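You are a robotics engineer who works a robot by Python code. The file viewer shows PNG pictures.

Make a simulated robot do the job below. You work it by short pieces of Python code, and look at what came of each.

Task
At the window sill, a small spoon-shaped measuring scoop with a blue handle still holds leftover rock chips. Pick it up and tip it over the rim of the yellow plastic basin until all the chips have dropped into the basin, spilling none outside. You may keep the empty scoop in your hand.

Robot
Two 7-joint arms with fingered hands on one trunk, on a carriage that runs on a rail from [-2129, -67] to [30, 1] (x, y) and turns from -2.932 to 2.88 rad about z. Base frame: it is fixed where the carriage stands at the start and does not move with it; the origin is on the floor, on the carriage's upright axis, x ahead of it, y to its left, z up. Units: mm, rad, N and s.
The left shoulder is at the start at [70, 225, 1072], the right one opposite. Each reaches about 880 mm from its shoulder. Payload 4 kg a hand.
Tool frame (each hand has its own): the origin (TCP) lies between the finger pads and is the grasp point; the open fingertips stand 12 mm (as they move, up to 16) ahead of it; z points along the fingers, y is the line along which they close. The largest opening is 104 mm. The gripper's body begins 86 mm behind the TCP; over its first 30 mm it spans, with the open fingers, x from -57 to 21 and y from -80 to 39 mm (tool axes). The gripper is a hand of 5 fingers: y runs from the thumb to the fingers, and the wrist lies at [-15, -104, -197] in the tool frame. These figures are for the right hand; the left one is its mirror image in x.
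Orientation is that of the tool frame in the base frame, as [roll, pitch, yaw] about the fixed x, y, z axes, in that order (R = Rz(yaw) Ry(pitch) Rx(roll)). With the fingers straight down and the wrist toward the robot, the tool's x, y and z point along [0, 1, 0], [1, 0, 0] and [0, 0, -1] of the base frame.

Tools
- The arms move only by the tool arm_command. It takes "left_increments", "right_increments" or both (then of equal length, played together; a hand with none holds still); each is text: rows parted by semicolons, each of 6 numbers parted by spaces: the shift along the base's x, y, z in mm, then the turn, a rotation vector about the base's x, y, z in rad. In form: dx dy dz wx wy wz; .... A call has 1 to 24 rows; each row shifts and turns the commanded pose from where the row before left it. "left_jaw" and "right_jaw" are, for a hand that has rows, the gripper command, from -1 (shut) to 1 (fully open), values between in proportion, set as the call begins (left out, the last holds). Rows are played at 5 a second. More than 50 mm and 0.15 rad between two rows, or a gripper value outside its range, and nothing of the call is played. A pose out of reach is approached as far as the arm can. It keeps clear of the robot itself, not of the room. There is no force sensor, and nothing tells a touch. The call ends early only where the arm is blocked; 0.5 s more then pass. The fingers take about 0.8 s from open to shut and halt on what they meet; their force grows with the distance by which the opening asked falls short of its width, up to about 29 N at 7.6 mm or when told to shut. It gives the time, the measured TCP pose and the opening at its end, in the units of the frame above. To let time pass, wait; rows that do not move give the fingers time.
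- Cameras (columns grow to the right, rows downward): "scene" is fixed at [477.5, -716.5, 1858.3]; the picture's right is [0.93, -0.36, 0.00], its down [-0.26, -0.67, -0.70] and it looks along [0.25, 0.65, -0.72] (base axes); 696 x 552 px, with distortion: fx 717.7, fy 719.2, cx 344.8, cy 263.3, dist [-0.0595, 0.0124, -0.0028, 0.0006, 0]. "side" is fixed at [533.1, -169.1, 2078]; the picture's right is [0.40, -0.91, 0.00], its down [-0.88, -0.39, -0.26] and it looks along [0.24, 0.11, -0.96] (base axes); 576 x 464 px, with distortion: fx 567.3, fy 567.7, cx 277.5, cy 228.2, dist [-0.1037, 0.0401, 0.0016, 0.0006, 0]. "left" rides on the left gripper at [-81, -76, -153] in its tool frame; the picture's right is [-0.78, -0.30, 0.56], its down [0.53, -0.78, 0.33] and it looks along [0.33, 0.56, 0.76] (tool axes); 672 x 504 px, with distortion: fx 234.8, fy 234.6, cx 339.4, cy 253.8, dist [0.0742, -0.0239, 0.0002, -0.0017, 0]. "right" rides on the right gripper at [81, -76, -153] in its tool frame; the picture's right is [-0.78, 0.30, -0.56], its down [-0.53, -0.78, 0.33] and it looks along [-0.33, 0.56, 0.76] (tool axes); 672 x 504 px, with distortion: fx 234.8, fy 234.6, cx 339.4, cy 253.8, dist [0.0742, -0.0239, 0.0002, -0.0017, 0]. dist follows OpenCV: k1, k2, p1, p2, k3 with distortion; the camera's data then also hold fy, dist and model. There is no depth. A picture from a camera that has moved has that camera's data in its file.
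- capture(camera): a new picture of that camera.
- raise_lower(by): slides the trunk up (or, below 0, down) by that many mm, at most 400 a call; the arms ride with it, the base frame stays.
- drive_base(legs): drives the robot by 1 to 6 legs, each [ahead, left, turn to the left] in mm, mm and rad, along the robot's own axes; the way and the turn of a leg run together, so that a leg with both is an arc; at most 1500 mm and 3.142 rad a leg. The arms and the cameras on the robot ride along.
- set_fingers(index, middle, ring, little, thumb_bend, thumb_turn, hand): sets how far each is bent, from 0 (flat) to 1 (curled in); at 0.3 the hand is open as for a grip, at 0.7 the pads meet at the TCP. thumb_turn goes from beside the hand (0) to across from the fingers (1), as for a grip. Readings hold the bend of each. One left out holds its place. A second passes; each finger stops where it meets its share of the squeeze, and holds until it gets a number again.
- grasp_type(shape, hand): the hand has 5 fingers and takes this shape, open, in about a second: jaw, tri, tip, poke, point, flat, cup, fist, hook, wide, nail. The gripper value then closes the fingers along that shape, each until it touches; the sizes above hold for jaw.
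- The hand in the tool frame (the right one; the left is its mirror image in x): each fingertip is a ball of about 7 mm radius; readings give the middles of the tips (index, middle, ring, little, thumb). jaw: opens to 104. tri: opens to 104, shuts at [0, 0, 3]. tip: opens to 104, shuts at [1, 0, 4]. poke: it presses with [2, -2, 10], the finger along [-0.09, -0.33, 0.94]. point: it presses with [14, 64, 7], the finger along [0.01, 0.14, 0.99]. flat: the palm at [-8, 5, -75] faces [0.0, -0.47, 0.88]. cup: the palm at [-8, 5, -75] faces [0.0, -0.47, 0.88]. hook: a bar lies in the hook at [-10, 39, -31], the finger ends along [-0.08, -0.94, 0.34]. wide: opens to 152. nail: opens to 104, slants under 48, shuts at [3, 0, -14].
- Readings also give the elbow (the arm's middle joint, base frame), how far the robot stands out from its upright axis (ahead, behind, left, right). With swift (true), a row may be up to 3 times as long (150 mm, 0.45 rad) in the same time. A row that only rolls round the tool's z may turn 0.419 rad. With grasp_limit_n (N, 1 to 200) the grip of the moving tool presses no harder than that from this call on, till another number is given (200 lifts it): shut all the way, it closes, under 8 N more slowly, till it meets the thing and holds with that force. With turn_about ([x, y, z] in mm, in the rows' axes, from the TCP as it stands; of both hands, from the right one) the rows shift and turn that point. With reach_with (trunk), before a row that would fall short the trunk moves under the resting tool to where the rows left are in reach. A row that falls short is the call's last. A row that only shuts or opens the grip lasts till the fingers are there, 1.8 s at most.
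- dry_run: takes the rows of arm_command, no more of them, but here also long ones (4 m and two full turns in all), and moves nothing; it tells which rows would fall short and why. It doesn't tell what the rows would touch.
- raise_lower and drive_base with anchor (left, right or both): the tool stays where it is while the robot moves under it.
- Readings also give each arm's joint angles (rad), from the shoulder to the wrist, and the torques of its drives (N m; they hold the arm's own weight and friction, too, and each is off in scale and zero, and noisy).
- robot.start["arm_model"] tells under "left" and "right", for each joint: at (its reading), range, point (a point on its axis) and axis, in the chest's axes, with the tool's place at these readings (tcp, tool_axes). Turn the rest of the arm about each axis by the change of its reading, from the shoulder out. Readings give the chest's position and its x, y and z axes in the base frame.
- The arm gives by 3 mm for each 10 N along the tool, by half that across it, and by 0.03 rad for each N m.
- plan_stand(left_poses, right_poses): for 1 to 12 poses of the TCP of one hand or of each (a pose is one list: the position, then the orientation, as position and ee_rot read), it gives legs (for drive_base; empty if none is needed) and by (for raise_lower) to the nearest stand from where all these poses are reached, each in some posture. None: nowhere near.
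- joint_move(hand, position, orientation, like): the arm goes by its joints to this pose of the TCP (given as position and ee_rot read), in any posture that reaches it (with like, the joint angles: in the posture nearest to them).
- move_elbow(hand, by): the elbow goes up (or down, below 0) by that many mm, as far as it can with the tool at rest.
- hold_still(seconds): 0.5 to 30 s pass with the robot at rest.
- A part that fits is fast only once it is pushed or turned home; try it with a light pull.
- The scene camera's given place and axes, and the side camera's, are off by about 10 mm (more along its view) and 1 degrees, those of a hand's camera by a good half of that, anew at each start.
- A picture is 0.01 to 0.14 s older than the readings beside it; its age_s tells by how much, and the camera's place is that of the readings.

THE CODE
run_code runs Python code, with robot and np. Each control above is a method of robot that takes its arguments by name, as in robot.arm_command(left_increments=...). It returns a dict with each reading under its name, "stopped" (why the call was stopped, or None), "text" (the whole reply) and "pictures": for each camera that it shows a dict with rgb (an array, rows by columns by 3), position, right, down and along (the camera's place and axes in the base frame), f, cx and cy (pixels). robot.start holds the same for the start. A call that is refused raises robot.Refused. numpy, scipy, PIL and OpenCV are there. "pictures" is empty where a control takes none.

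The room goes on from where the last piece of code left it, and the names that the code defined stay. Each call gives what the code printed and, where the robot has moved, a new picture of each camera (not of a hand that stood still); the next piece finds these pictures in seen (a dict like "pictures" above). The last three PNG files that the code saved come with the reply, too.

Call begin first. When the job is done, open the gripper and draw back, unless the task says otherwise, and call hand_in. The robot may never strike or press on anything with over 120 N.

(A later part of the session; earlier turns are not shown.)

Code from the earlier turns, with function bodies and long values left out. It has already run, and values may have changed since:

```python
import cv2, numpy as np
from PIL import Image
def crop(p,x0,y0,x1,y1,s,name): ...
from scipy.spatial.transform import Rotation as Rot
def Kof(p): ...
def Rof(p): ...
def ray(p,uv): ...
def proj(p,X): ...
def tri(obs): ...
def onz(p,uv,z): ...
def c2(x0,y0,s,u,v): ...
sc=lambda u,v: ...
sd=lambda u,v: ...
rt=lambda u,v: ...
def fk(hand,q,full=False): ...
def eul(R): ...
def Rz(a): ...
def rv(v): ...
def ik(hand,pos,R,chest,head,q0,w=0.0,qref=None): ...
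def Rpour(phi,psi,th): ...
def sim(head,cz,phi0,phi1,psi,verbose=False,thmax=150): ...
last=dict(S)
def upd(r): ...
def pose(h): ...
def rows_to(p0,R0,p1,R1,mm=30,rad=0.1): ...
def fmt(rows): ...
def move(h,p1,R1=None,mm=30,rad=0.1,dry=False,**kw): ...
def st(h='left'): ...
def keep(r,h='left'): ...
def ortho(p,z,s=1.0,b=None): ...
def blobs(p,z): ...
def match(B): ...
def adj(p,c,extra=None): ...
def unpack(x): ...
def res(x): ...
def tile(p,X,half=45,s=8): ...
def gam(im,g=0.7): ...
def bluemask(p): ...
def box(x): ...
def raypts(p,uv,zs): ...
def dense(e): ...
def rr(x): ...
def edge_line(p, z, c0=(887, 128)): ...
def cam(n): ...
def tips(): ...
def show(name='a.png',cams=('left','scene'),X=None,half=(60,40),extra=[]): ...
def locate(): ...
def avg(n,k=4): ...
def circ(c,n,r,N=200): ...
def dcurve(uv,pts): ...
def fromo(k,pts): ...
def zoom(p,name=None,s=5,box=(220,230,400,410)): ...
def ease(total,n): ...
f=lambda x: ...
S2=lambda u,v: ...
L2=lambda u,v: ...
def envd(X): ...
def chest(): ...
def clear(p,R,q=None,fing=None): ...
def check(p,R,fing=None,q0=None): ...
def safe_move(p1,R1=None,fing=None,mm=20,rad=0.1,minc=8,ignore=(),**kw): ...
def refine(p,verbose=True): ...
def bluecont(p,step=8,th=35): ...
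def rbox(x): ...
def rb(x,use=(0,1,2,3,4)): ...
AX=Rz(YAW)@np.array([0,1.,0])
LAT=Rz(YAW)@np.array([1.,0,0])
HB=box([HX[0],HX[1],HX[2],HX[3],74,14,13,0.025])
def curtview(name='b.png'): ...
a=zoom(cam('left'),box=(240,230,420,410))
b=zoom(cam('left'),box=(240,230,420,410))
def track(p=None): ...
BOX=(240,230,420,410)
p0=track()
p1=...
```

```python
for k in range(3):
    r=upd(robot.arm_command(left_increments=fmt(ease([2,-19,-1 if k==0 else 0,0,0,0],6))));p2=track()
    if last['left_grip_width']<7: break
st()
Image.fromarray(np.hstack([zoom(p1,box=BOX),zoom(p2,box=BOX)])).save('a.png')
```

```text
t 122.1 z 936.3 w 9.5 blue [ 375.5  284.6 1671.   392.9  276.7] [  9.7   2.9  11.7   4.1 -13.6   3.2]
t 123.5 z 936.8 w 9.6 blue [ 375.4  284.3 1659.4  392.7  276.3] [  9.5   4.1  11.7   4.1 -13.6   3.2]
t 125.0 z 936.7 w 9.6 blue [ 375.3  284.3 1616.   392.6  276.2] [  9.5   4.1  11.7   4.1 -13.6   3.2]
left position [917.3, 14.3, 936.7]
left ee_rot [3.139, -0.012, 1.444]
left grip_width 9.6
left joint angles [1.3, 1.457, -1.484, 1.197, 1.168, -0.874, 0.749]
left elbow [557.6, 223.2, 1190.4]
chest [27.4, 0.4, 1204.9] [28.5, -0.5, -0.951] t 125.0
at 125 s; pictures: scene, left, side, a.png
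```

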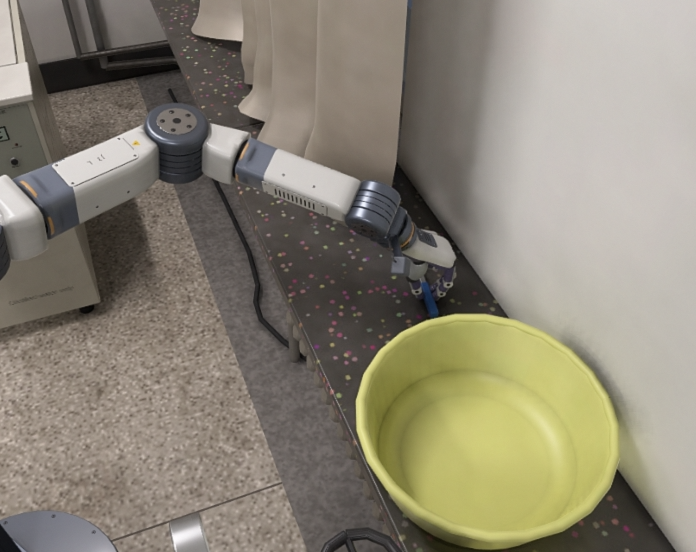

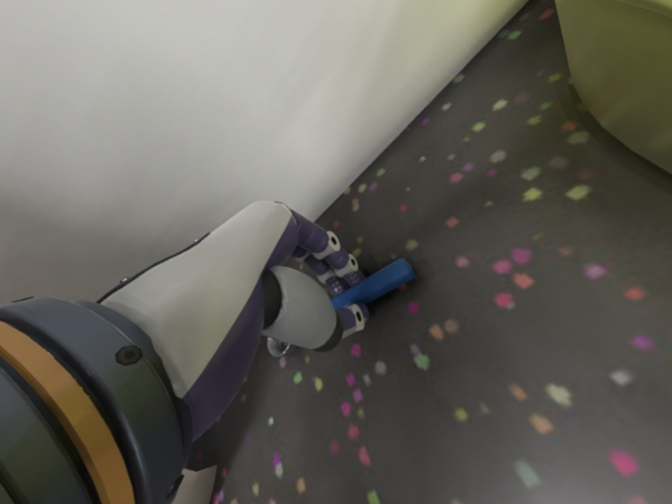

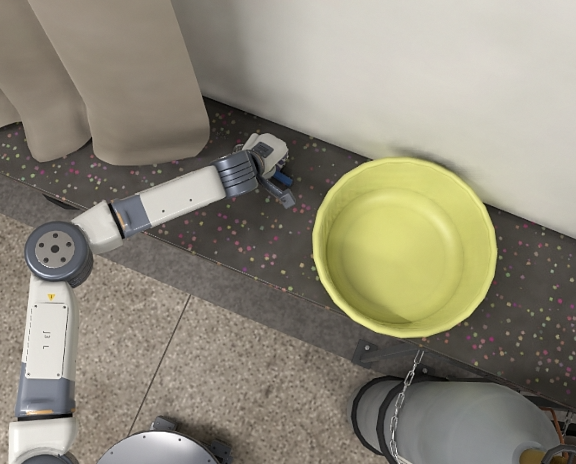

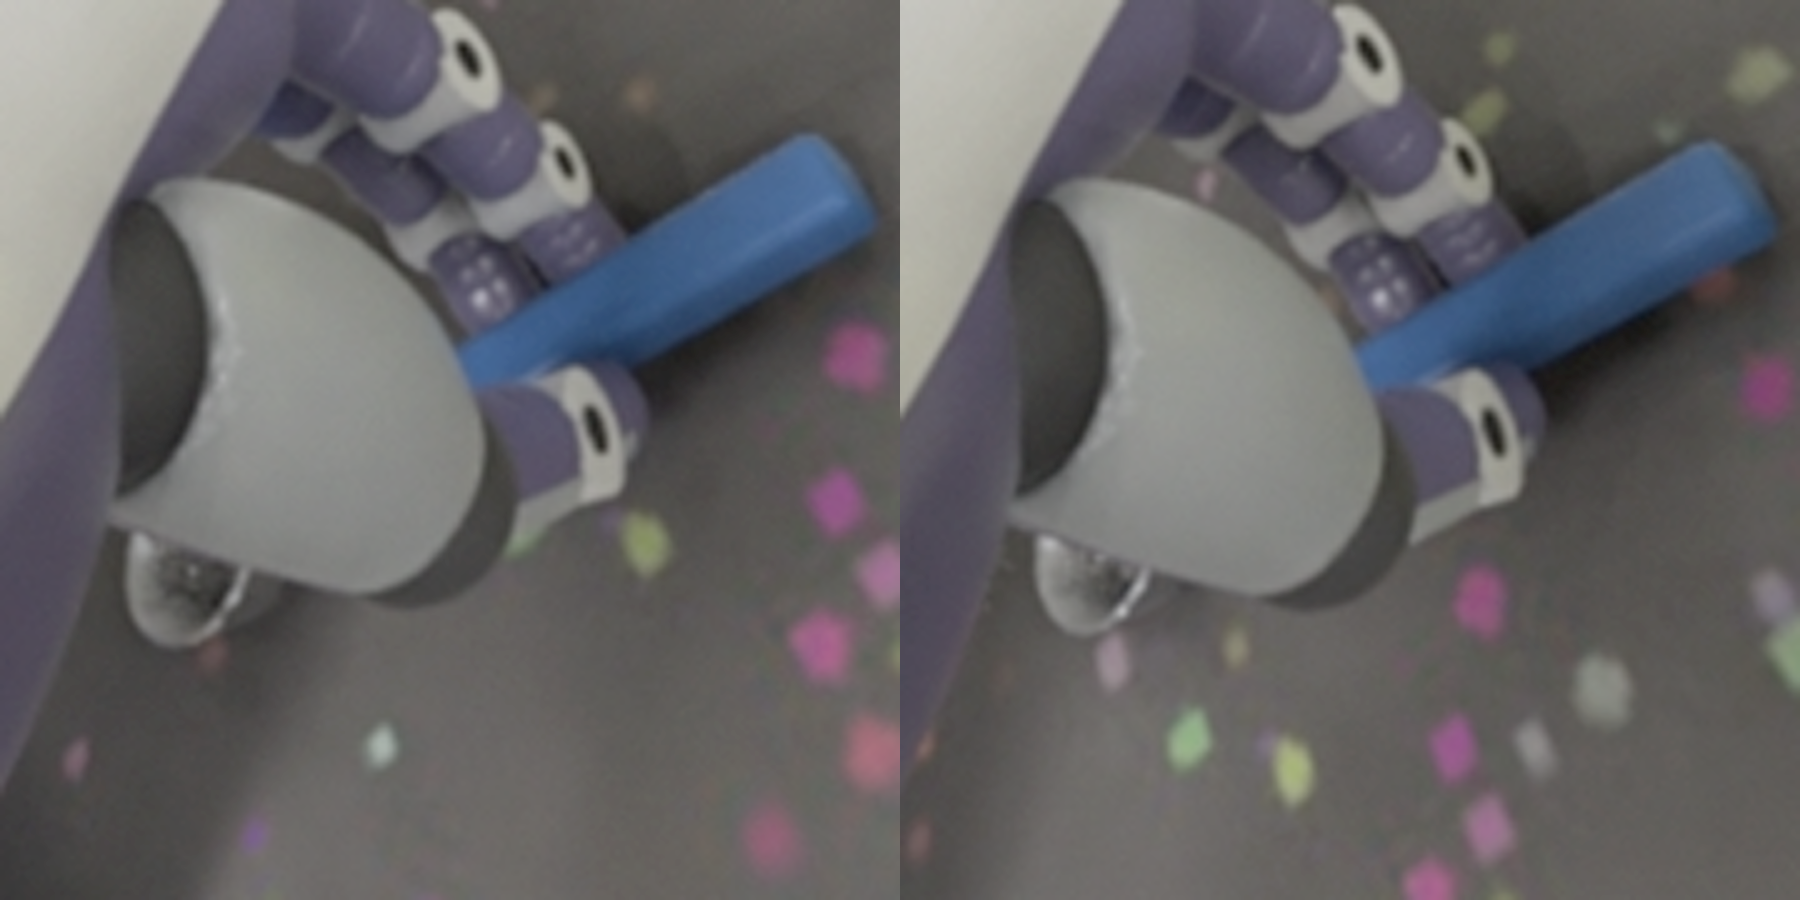

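```python
envd0=envd
def envd(X):
    X=np.atleast_2d(X);o=envd0(X)
    o['cyl']=np.hypot(np.maximum(np.linalg.norm(X[:,:2]-[564,-542],axis=1)-125,0),np.maximum(X[:,2]-1400,0))
    o['reg']=np.linalg.norm(X-[440,-510,1310],axis=1)-100
    return o
SCOOP=np.array([(80,0,2,19),(50,0,0,8),(20,0,3,9),(-20,0,3,9),(-43,0,3,9),(-9,13,4,8),(9,13,4,8),(0,-14,3,9),(-9,35,-20,12),(9,35,-20,12),(0,-30,-20,14),(30,0,-55,14),(36,25,-45,14)],float)
LIP=np.array([96,0,-5.])
def pour_pose(th,zl,xy=(848,-283)):
    s=th/np.radians(140);R=Rpour(-0.2+0.25*s,0.15,th);return np.array([xy[0],xy[1],zl])-R@LIP,R
q=np.array(last['left_joint angles']);p0,R0=pose('left')
for p in ([917,14,1000],[915,10,1080],[890,-100,1082],[860,-240,1082]):
    q,e,c=check(p,R0,SCOOP,q);print(p,e,q.round(2),c)
ZL={}
for d in range(0,151,10):
    for zl in range(1030,1300,5):
        p,R=pour_pose(np.radians(d),zl)
        if clear(p,R,None,SCOOP)['basin']>=22: break
    q,e,c=check(p,R,SCOOP,q);ZL[d]=zl;print(d,zl,p.round(),e,q.round(2),c)
```

```text
[917, 14, 1000] 0.0 [ 1.41  1.48 -1.41  1.22  1.16 -1.03  0.67] {'sill': 59.0, 'wall': 61.0, 'curt': 48.0, 'basin': 96.0, 'cyl': 396.0, 'reg': 484.0}
[915, 10, 1080] 0.0 [ 1.55  1.45 -1.32  1.2   1.12 -1.25  0.58] {'sill': 139.0, 'wall': 64.0, 'curt': 34.0, 'basin': 89.0, 'cyl': 391.0, 'reg': 465.0}
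[890, -100, 1082] 0.0 [ 1.57  1.27 -1.33  1.24  1.03 -1.34  0.78] {'sill': 141.0, 'wall': 93.0, 'curt': 127.0, 'basin': 28.0, 'cyl': 284.0, 'reg': 368.0}
[860, -240, 1082] 0.0 [ 1.6   0.94 -1.37  1.08  0.95 -1.4   0.94] {'sill': 141.0, 'wall': 129.0, 'curt': 231.0, 'basin': 31.0, 'cyl': 154.0, 'reg': 261.0}
0 1030 [ 829. -377. 1025.] 0.0 [ 1.54  0.57 -1.39  0.7   0.92 -1.24  0.94] {'sill': 84.0, 'wall': 163.0, 'curt': 315.0, 'basin': 24.0, 'cyl': 43.0, 'reg': 189.0}
10 1030 [ 831. -377. 1042.] 0.0 [ 1.52  0.66 -1.32  0.79  0.99 -1.2   0.99] {'sill': 86.0, 'wall': 158.0, 'curt': 291.0, 'basin': 29.0, 'cyl': 68.0, 'reg': 205.0}
20 1030 [ 834. -374. 1058.] 0.0 [ 1.5   0.75 -1.25  0.88  1.06 -1.13  1.04] {'sill': 89.0, 'wall': 152.0, 'curt': 270.0, 'basin': 41.0, 'cyl': 97.0, 'reg': 221.0}
30 1030 [ 837. -368. 1073.] 0.0 [ 1.45  0.83 -1.18  0.95  1.14 -1.05  1.09] {'sill': 92.0, 'wall': 147.0, 'curt': 251.0, 'basin': 62.0, 'cyl': 130.0, 'reg': 244.0}
40 1030 [ 841. -360. 1087.] 0.0 [ 1.4   0.91 -1.11  1.02  1.23 -0.95  1.13] {'sill': 95.0, 'wall': 142.0, 'curt': 236.0, 'basin': 86.0, 'cyl': 165.0, 'reg': 271.0}
50 1030 [ 845. -349. 1100.] 0.0 [ 1.32  0.99 -1.04  1.08  1.33 -0.83  1.15] {'sill': 98.0, 'wall': 137.0, 'curt': 220.0, 'basin': 108.0, 'cyl': 189.0, 'reg': 301.0}
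60 1030 [ 849. -337. 1110.] 0.0 [ 1.23  1.05 -0.97  1.12  1.46 -0.7   1.15] {'sill': 101.0, 'wall': 133.0, 'curt': 201.0, 'basin': 105.0, 'cyl': 204.0, 'reg': 333.0}
70 1030 [ 854. -322. 1117.] 0.0 [ 1.11  1.1  -0.89  1.16  1.63 -0.55  1.1 ] {'sill': 103.0, 'wall': 128.0, 'curt': 184.0, 'basin': 83.0, 'cyl': 218.0, 'reg': 364.0}
80 1030 [ 858. -307. 1123.] 0.0 [ 0.95  1.13 -0.74  1.18  1.84 -0.43  0.97] {'sill': 105.0, 'wall': 123.0, 'curt': 170.0, 'basin': 59.0, 'cyl': 231.0, 'reg': 374.0}
90 1030 [ 861. -291. 1125.] 0.0 [ 0.73  1.08 -0.48  1.19  2.05 -0.37  0.77] {'sill': 106.0, 'wall': 120.0, 'curt': 162.0, 'basin': 34.0, 'cyl': 236.0, 'reg': 385.0}
100 1045 [ 864. -274. 1139.] 0.0 [ 0.58  0.99 -0.22  1.2   2.17 -0.38  0.62] {'sill': 116.0, 'wall': 117.0, 'curt': 151.0, 'basin': 22.0, 'cyl': 239.0, 'reg': 392.0}
110 1075 [ 866. -258. 1166.] 0.0 [ 0.52  0.9  -0.04  1.21  2.25 -0.38  0.54] {'sill': 101.0, 'wall': 116.0, 'curt': 146.0, 'basin': 24.0, 'cyl': 241.0, 'reg': 394.0}
120 1105 [ 868. -242. 1190.] 0.0 [ 0.5   0.8   0.11  1.23  2.31 -0.39  0.48] {'sill': 87.0, 'wall': 116.0, 'curt': 148.0, 'basin': 25.0, 'cyl': 243.0, 'reg': 387.0}
130 1145 [ 869. -228. 1221.] 0.0 [ 0.53  0.7   0.22  1.25  2.36 -0.39  0.44] {'sill': 84.0, 'wall': 116.0, 'curt': 143.0, 'basin': 24.0, 'cyl': 246.0, 'reg': 375.0}
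140 1190 [ 869. -215. 1255.] 0.0 [ 0.58  0.61  0.31  1.26  2.4  -0.37  0.4 ] {'sill': 86.0, 'wall': 117.0, 'curt': 142.0, 'basin': 23.0, 'cyl': 248.0, 'reg': 366.0}
150 1235 [ 869. -205. 1287.] 0.0 [ 0.66  0.5   0.39  1.27  2.43 -0.36  0.35] {'sill': 93.0, 'wall': 117.0, 'curt': 147.0, 'basin': 25.0, 'cyl': 249.0, 'reg': 360.0}
at 125 s; pictures: none, as the robot has not moved
```

```python
def ease_to(p1,R1,n,p0=None,R0=None):
    if p0 is None: p0,R0=pose('left')
    return ease(np.r_[np.array(p1)-p0,Rot.from_matrix(R1@R0.T).as_rotvec()],n)
PS,RS=pour_pose(0,1088)
p0,R0=pose('left')
rows1=ease_to([912,-5,1088],R0,16);rows2=ease_to(PS,RS,24,np.array([912,-5,1088.]),R0)
print(robot.dry_run(left_increments=fmt([np.sum(rows1,0),np.sum(rows2,0)]))['text'])
r=upd(robot.arm_command(left_increments=fmt(rows1)));track()
assert last['left_grip_width']>7.5 and not r['stopped']
r=upd(robot.arm_command(left_increments=fmt(rows2)));p3=track();st()
Image.fromarray(np.hstack([zoom(p2,box=BOX),zoom(p3,box=BOX)])).save('a.png')
```

```text
every row is in reach
left fingertips at the last pose, as now bent (base frame): [[836.0, -389.0, 1079.0], [842.0, -372.0, 1079.0], [829.0, -353.0, 1149.0], [831.0, -341.0, 1153.0], [814.0, -375.0, 1080.0]]
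t 128.4 z 1087.6 w 9.8 blue [ 376.1  283.8 1736.3  393.1  275.5] [  9.5   4.1  10.4   3.8 -14.4   2.8]
t 133.7 z 1083.0 w 9.4 blue [ 374.9  284.3 1497.7  392.6  275.9] [  9.5   4.1  11.9   4.4 -13.8   3. ]
left position [829.5, -379.1, 1083.0]
left ee_rot [-3.14, 0.001, 1.369]
left grip_width 9.4
left joint angles [1.642, 0.536, -1.393, 0.635, 0.953, -1.314, 0.864]
left elbow [557.7, -80.7, 1229.2]
chest [28.8, 0.7, 1202.2] [28.5, -0.5, -0.951] t 133.7
at 134 s; pictures: scene, left, side, a.png
```

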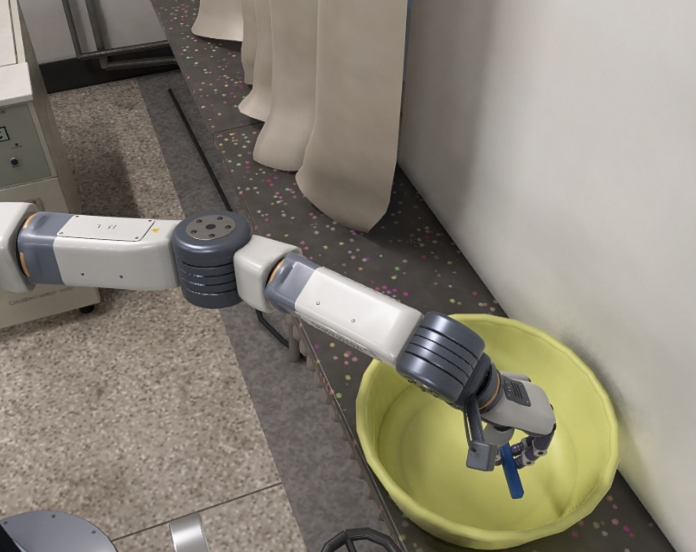

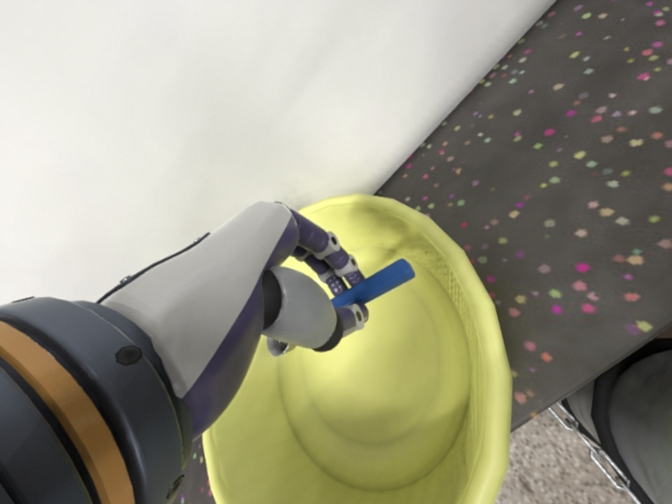

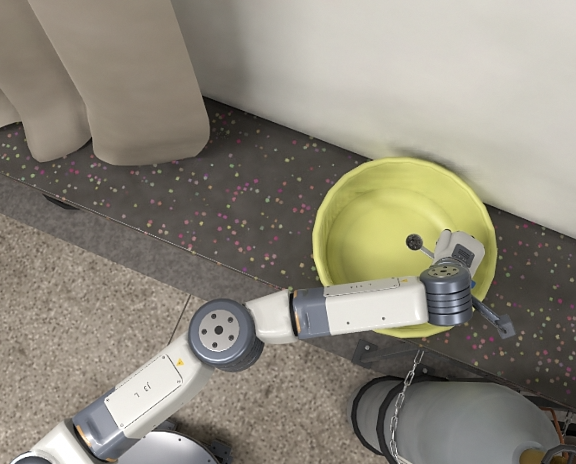

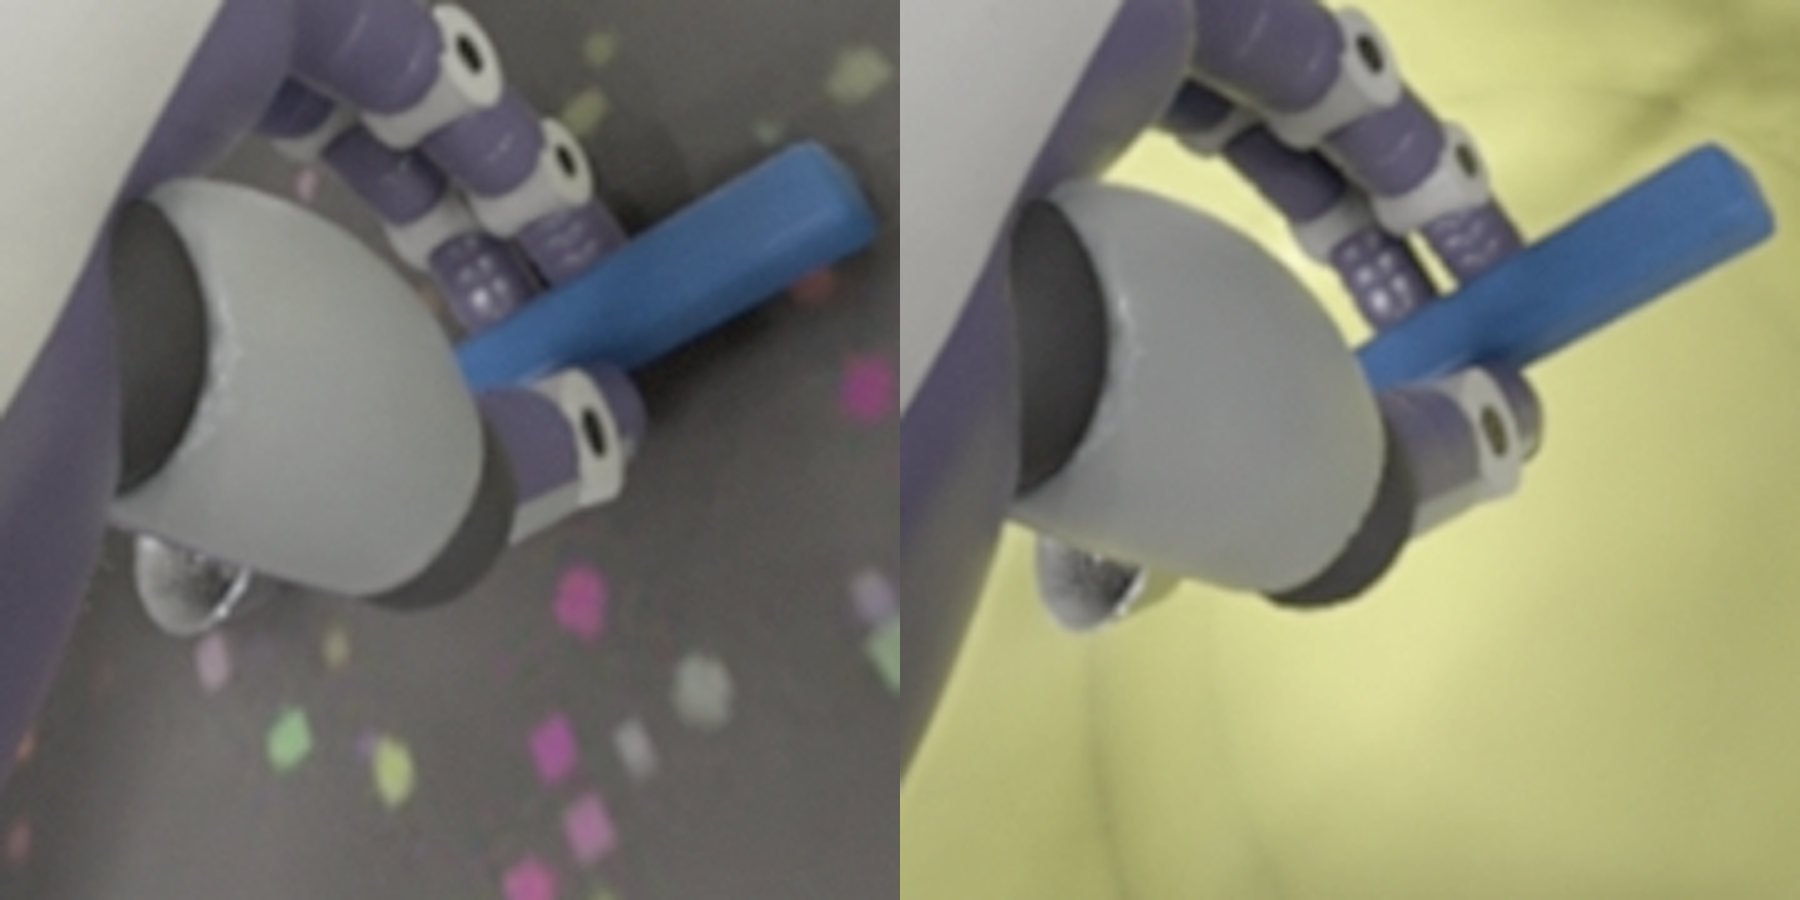

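```python
def zl(d): return float(np.interp(d,[0,25,90,100,110,120,130,140,150],[1088,1045,1045,1058,1083,1113,1152,1195,1240]))
def pour_rows(d0,d1,step=3):
    p0,R0=pose('left');rows=[];n=int(np.ceil(abs(d1-d0)/step))
    for d in np.linspace(d0,d1,n+1)[1:]:
        p,R=pour_pose(np.radians(d),zl(d));rows.append(np.r_[p-p0,Rot.from_matrix(R@R0.T).as_rotvec()]);p0,R0=p,R
    return rows
rows=pour_rows(0,70);print(robot.dry_run(left_increments=fmt(rows))['text'])
r=upd(robot.arm_command(left_increments=fmt(rows)));p4=track();st()
Image.fromarray(np.hstack([zoom(p4,box=BOX),cv2.resize(gam(tile(cam('scene'),[850,-290,1000],75,6)[0]),(900,540))[np.clip(np.arange(900)-180,0,539)]])).save('a.png')
```

```text
every row is in reach
left fingertips at the last pose, as now bent (base frame): [[862.0, -330.0, 1139.0], [862.0, -324.0, 1122.0], [861.0, -251.0, 1133.0], [860.0, -243.0, 1124.0], [838.0, -322.0, 1134.0]]
t 139.1 z 1130.6 w 8.6 blue [ 379.9  281.8 1618.1  393.5  275.2] [ 11.2   3.7  11.1   3.7 -14.1   2.9]
left position [852.0, -322.0, 1130.6]
left ee_rot [-2.762, 1.185, 1.751]
left grip_width 8.6
left joint angles [1.122, 1.107, -0.867, 1.168, 1.592, -0.59, 1.124]
left elbow [583.4, 120.4, 1149.7]
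chest [28.8, 0.3, 1208.0] [28.5, -0.5, -0.951] t 139.1
at 139 s; pictures: scene, left, side, a.png
```

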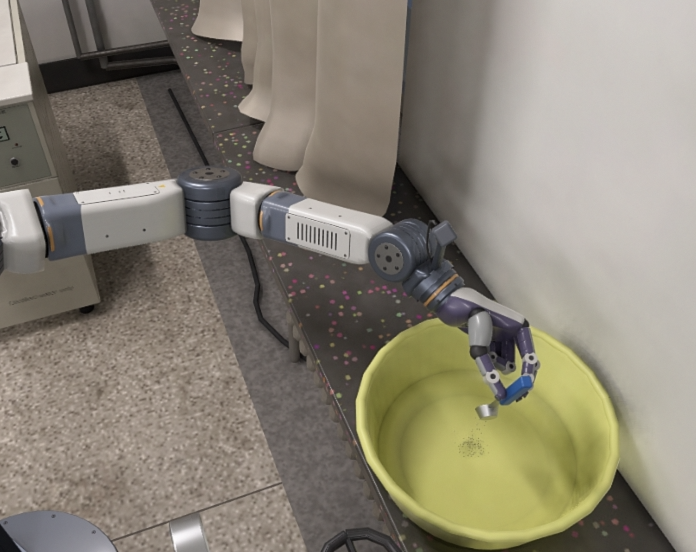

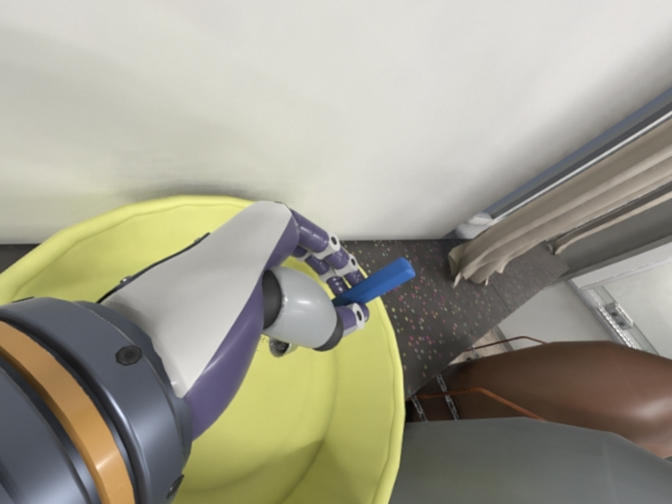

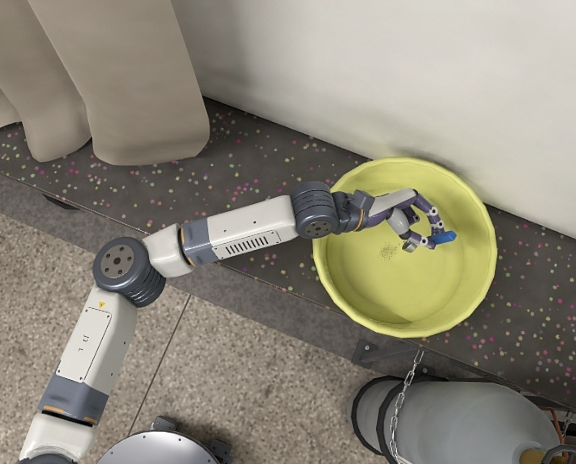

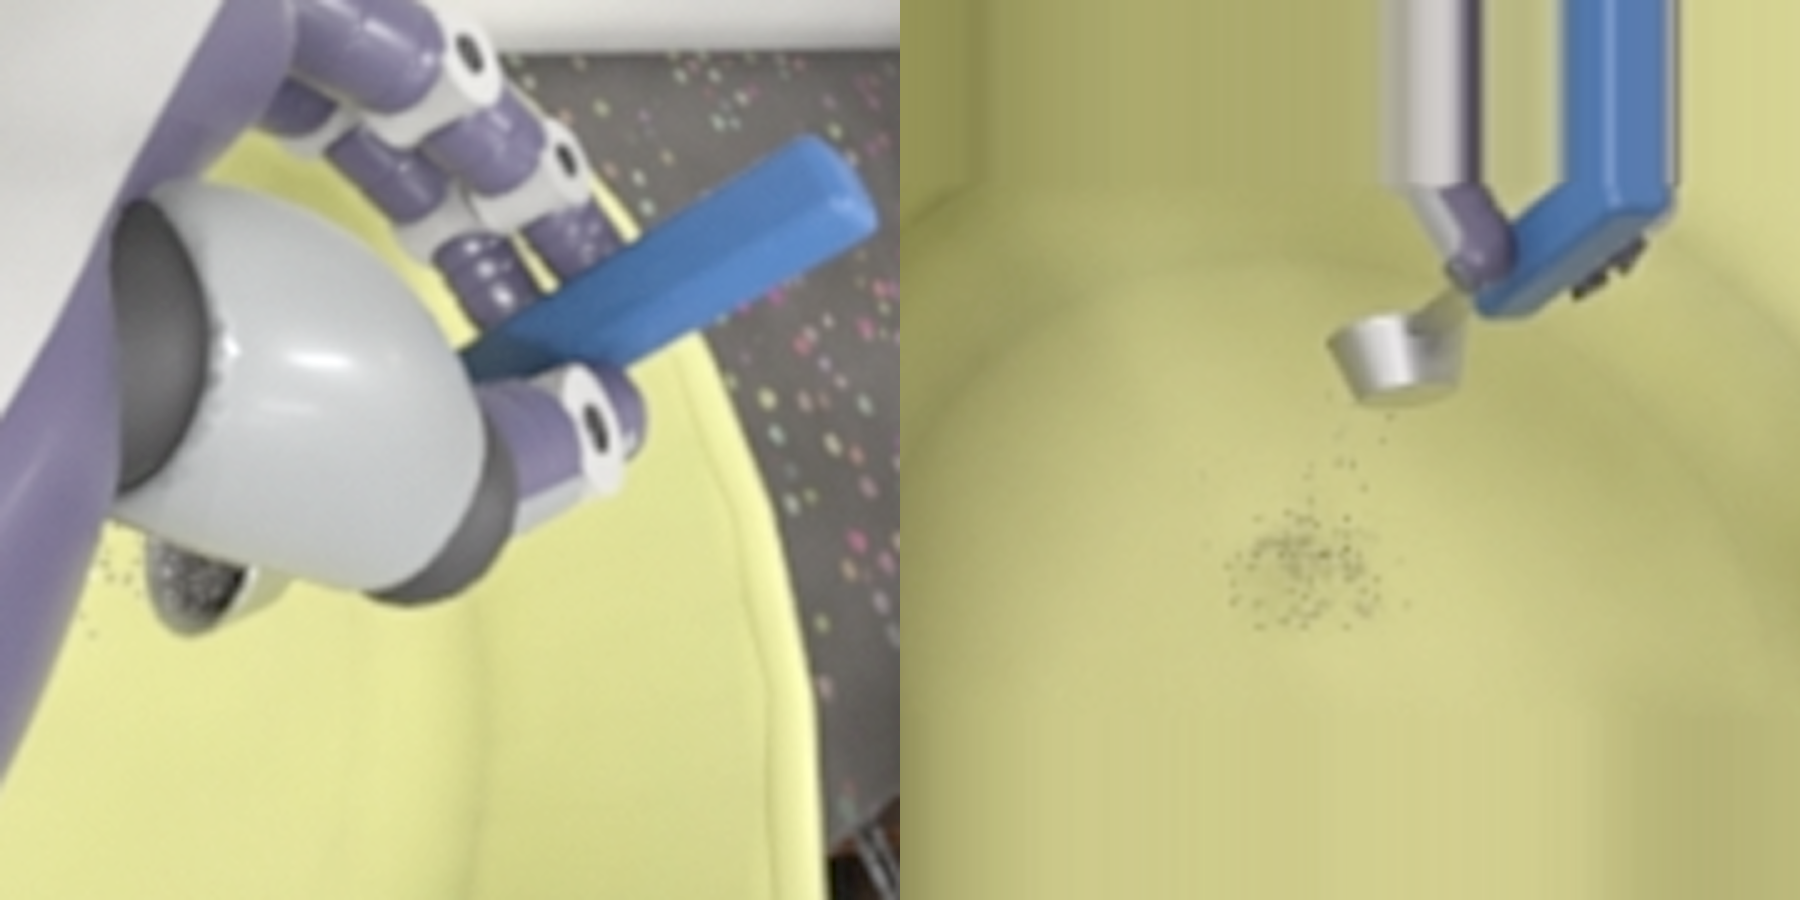

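```python
def pourview(name='a.png'):
    p=track();q=cam('scene');u,v=proj(q,[850,-290,1000])[0].astype(int)
    Image.fromarray(np.hstack([zoom(p,box=BOX),zoom(q,box=(u-90,v-100,u+90,v+80))])).save(name)
rows=pour_rows(70,105,1.5);print(robot.dry_run(left_increments=fmt(rows))['text'])
r=upd(robot.arm_command(left_increments=fmt(rows)));r=upd(robot.hold_still(seconds=1.5));st();pourview()
```

```text
every row is in reach
left fingertips at the last pose, as now bent (base frame): [[877.0, -269.0, 1174.0], [874.0, -273.0, 1158.0], [867.0, -207.0, 1125.0], [865.0, -206.0, 1113.0], [852.0, -265.0, 1170.0]]
left position [866.1, -265.1, 1165.0]
left ee_rot [-0.488, 1.269, -2.243]
left grip_width 9.5
left joint angles [0.562, 0.997, -0.185, 1.223, 2.295, -0.344, 0.562]
left elbow [548.4, 145.9, 1058.6]
chest [28.8, 1.0, 1206.3] [28.5, -0.5, -0.951] t 147.3
t 147.3 z 1165.0 w 9.5 blue [ 380.6  282.3 1517.1  393.4  275.9] [  9.6   3.7  11.4   3.  -13.8   3.3]
at 147 s; pictures: scene, left, side, a.png
```

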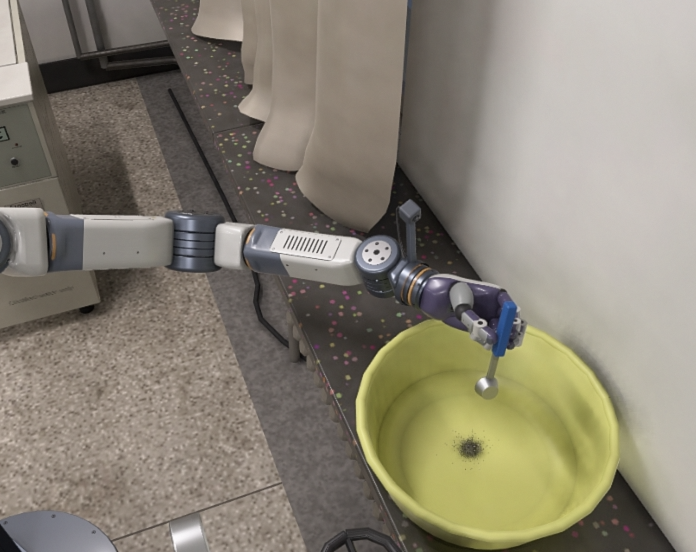

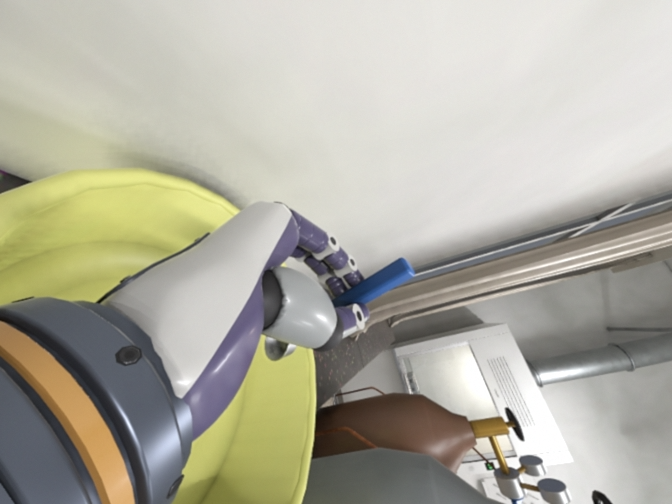

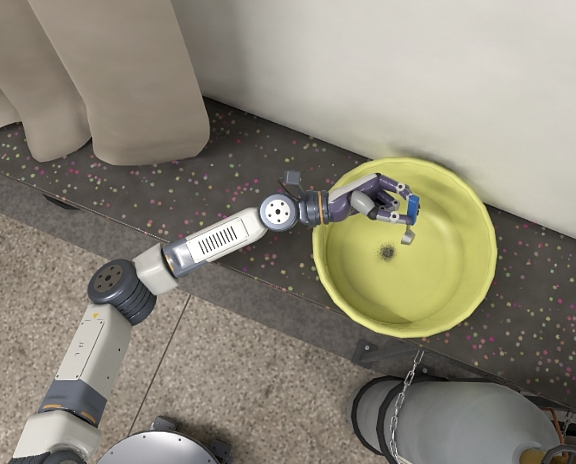

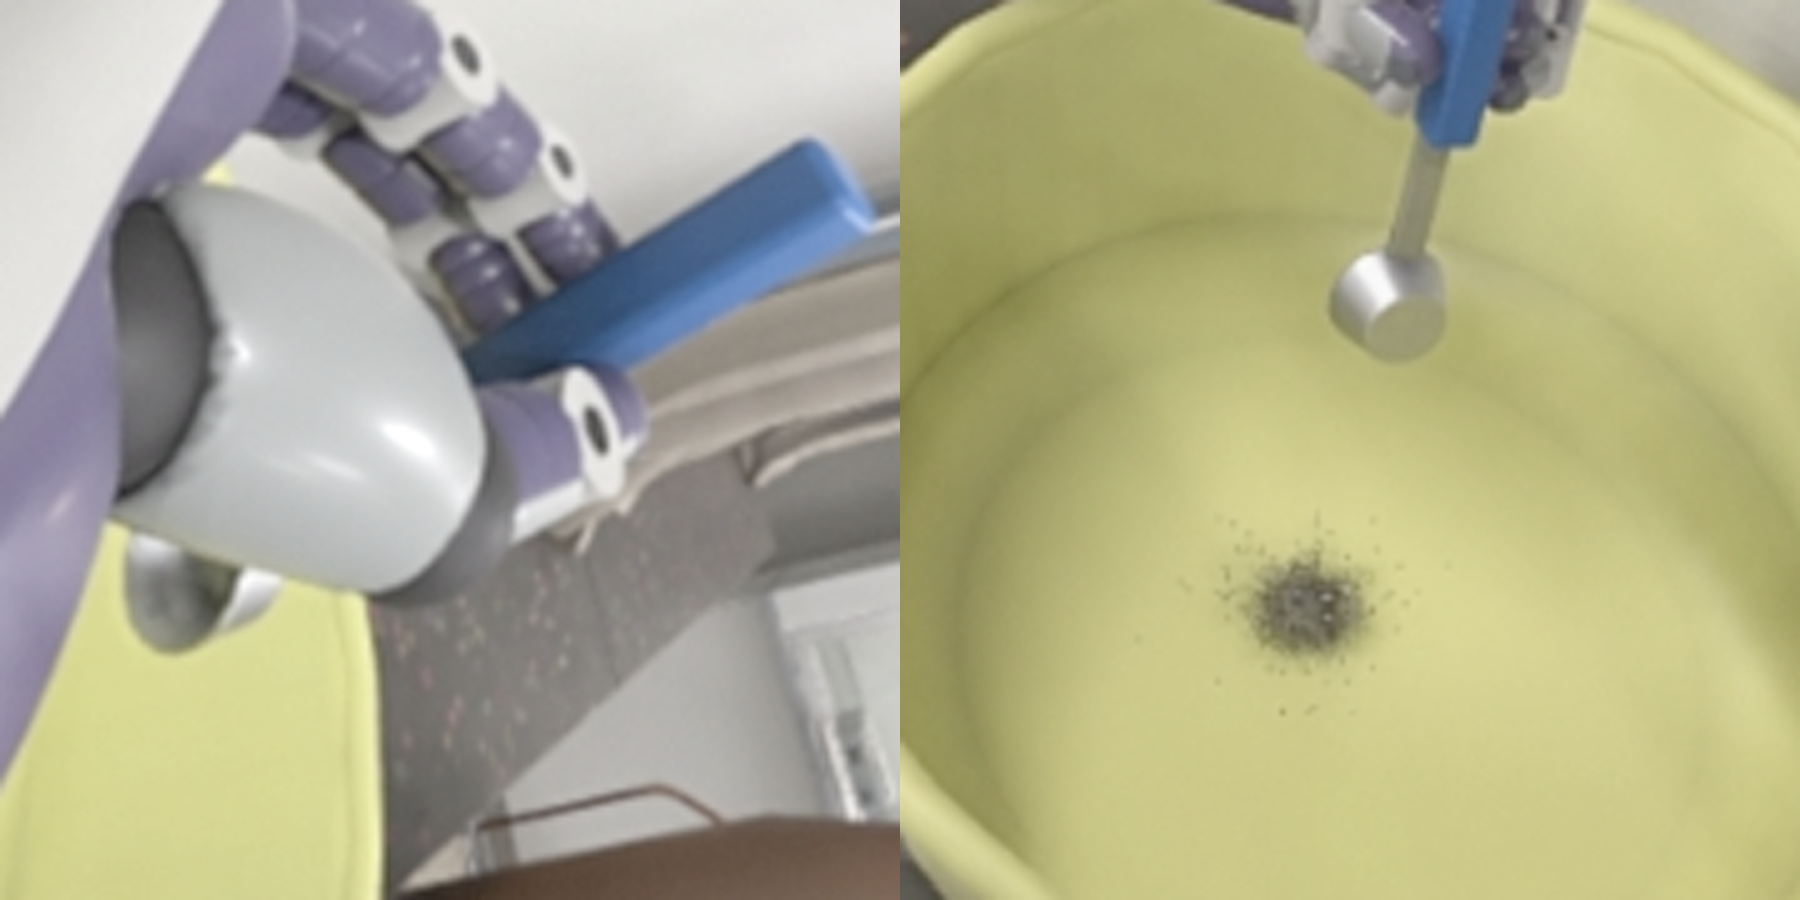

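```python
rows=pour_rows(105,145,1.7);print(robot.dry_run(left_increments=fmt(rows))['text'])
r=upd(robot.arm_command(left_increments=fmt(rows)));r=upd(robot.hold_still(seconds=2));st();pourview()
```

```text
every row is in reach
left fingertips at the last pose, as now bent (base frame): [[880.0, -208.0, 1284.0], [877.0, -221.0, 1274.0], [862.0, -191.0, 1209.0], [859.0, -198.0, 1199.0], [855.0, -208.0, 1281.0]]
left position [867.8, -208.9, 1277.4]
left ee_rot [-0.111, 0.6, -1.856]
left grip_width 9.8
left joint angles [0.606, 0.583, 0.319, 1.288, 2.45, -0.333, 0.382]
left elbow [510.1, 45.0, 983.3]
chest [28.0, -0.2, 1205.4] [28.5, -0.5, -0.951] t 154.6
t 154.6 z 1277.4 w 9.8 blue [ 383.7  280.8 1291.2  393.5  276.1] [ 10.9   3.7  11.9   4.5 -12.8   2.6]
at 155 s; pictures: scene, left, side, a.png
```

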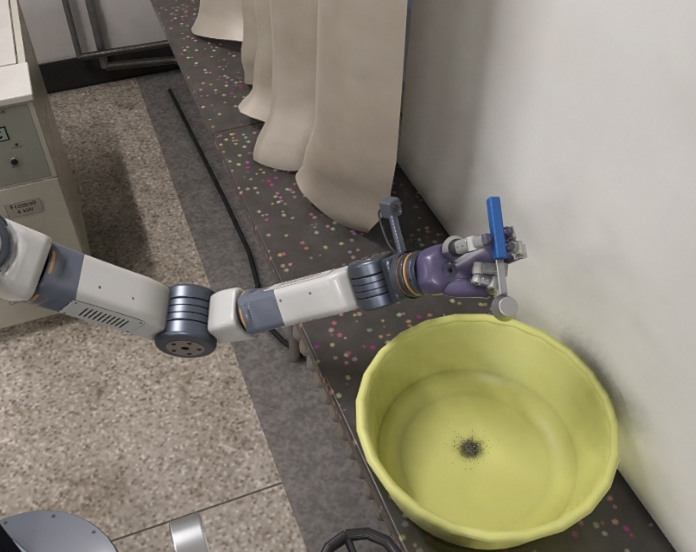

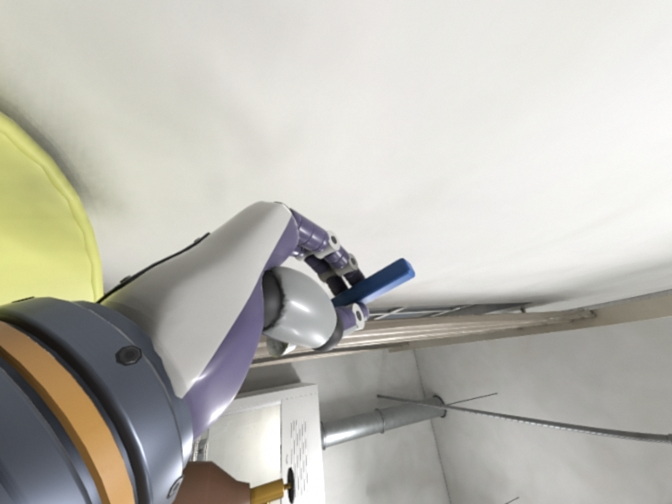

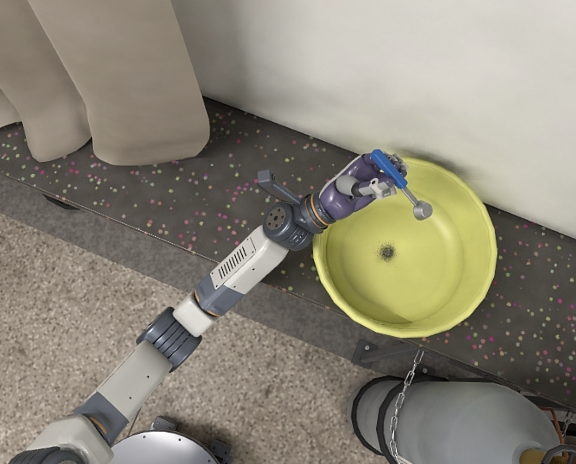

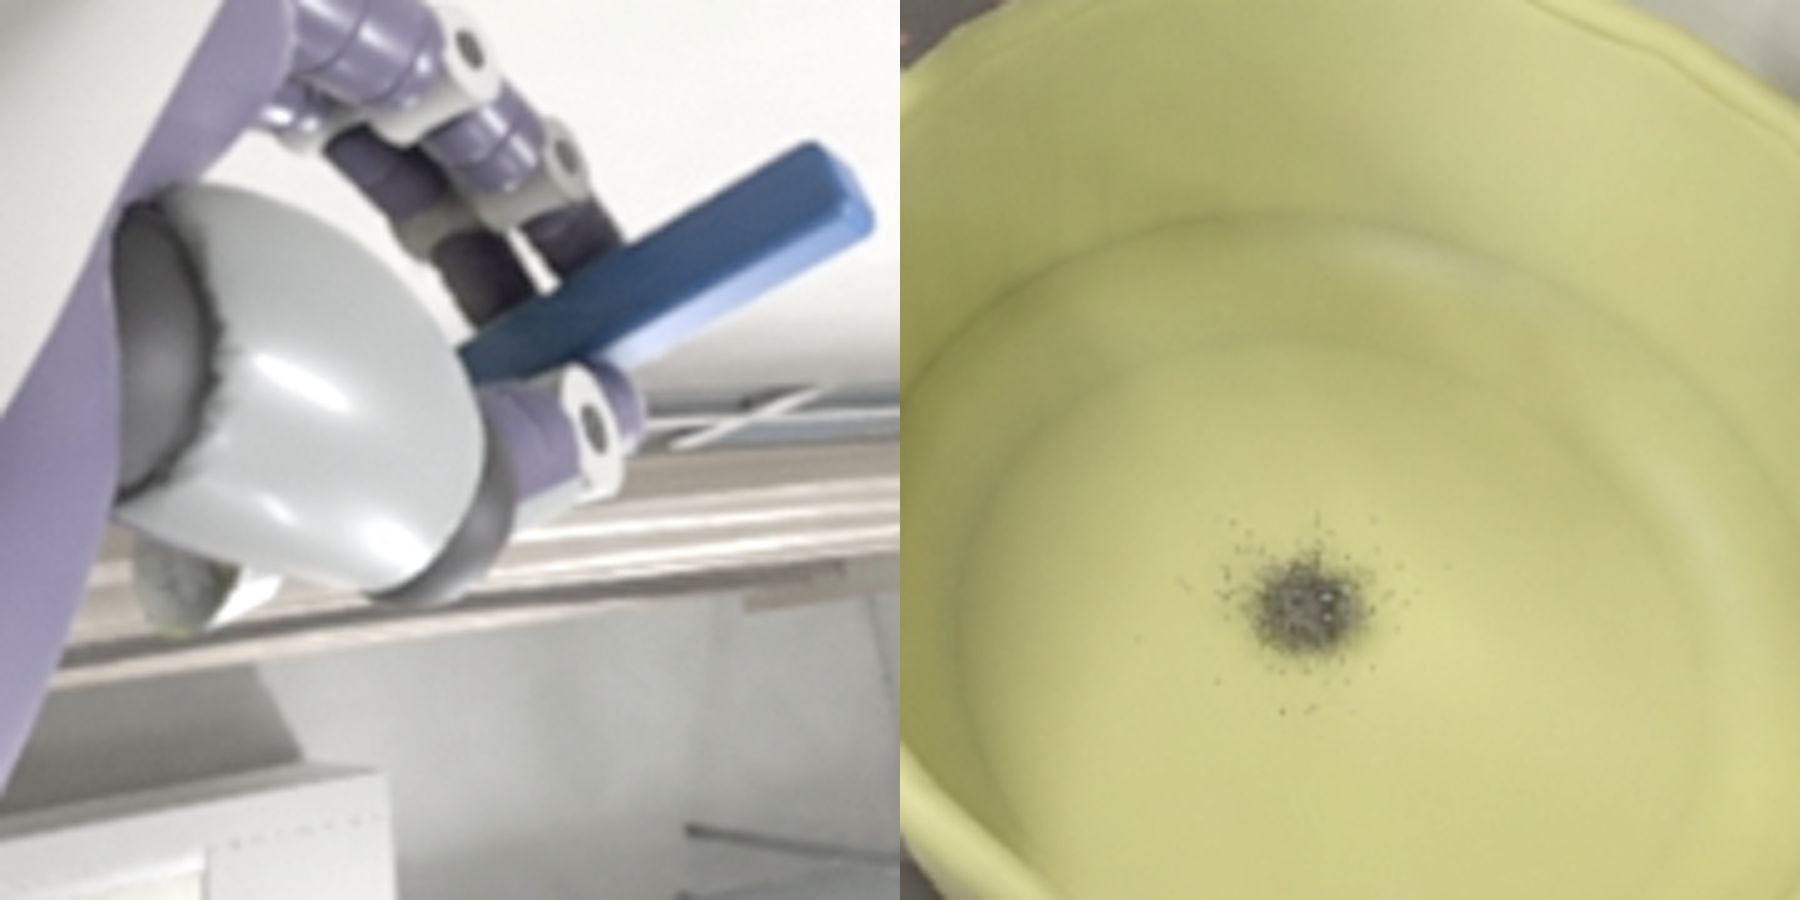

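```python
r=upd(robot.arm_command(left_increments=fmt(pour_rows(145,70,4))))
r=upd(robot.arm_command(left_increments=fmt(pour_rows(70,0,4))));st()
p=avg('left',3);q=avg('side',4);pp,R=pose('left')
Image.fromarray(np.hstack([zoom(p,box=BOX),cv2.resize(gam(tile(q,pp+R@[80,0,-5],25,18)[0]),(900,540))[np.clip(np.arange(900)-180,0,539)]])).save('a.png')
```

```text
left position [826.8, -378.5, 1084.2]
left ee_rot [3.138, -0.004, 1.372]
left grip_width 10.4
left joint angles [1.611, 0.548, -1.335, 0.674, 0.895, -1.333, 0.88]
left elbow [555.5, -77.9, 1225.0]
chest [29.2, 1.6, 1208.2] [28.5, -0.5, -0.951] t 163.0
at 163 s; pictures: scene, left, side, a.png
```

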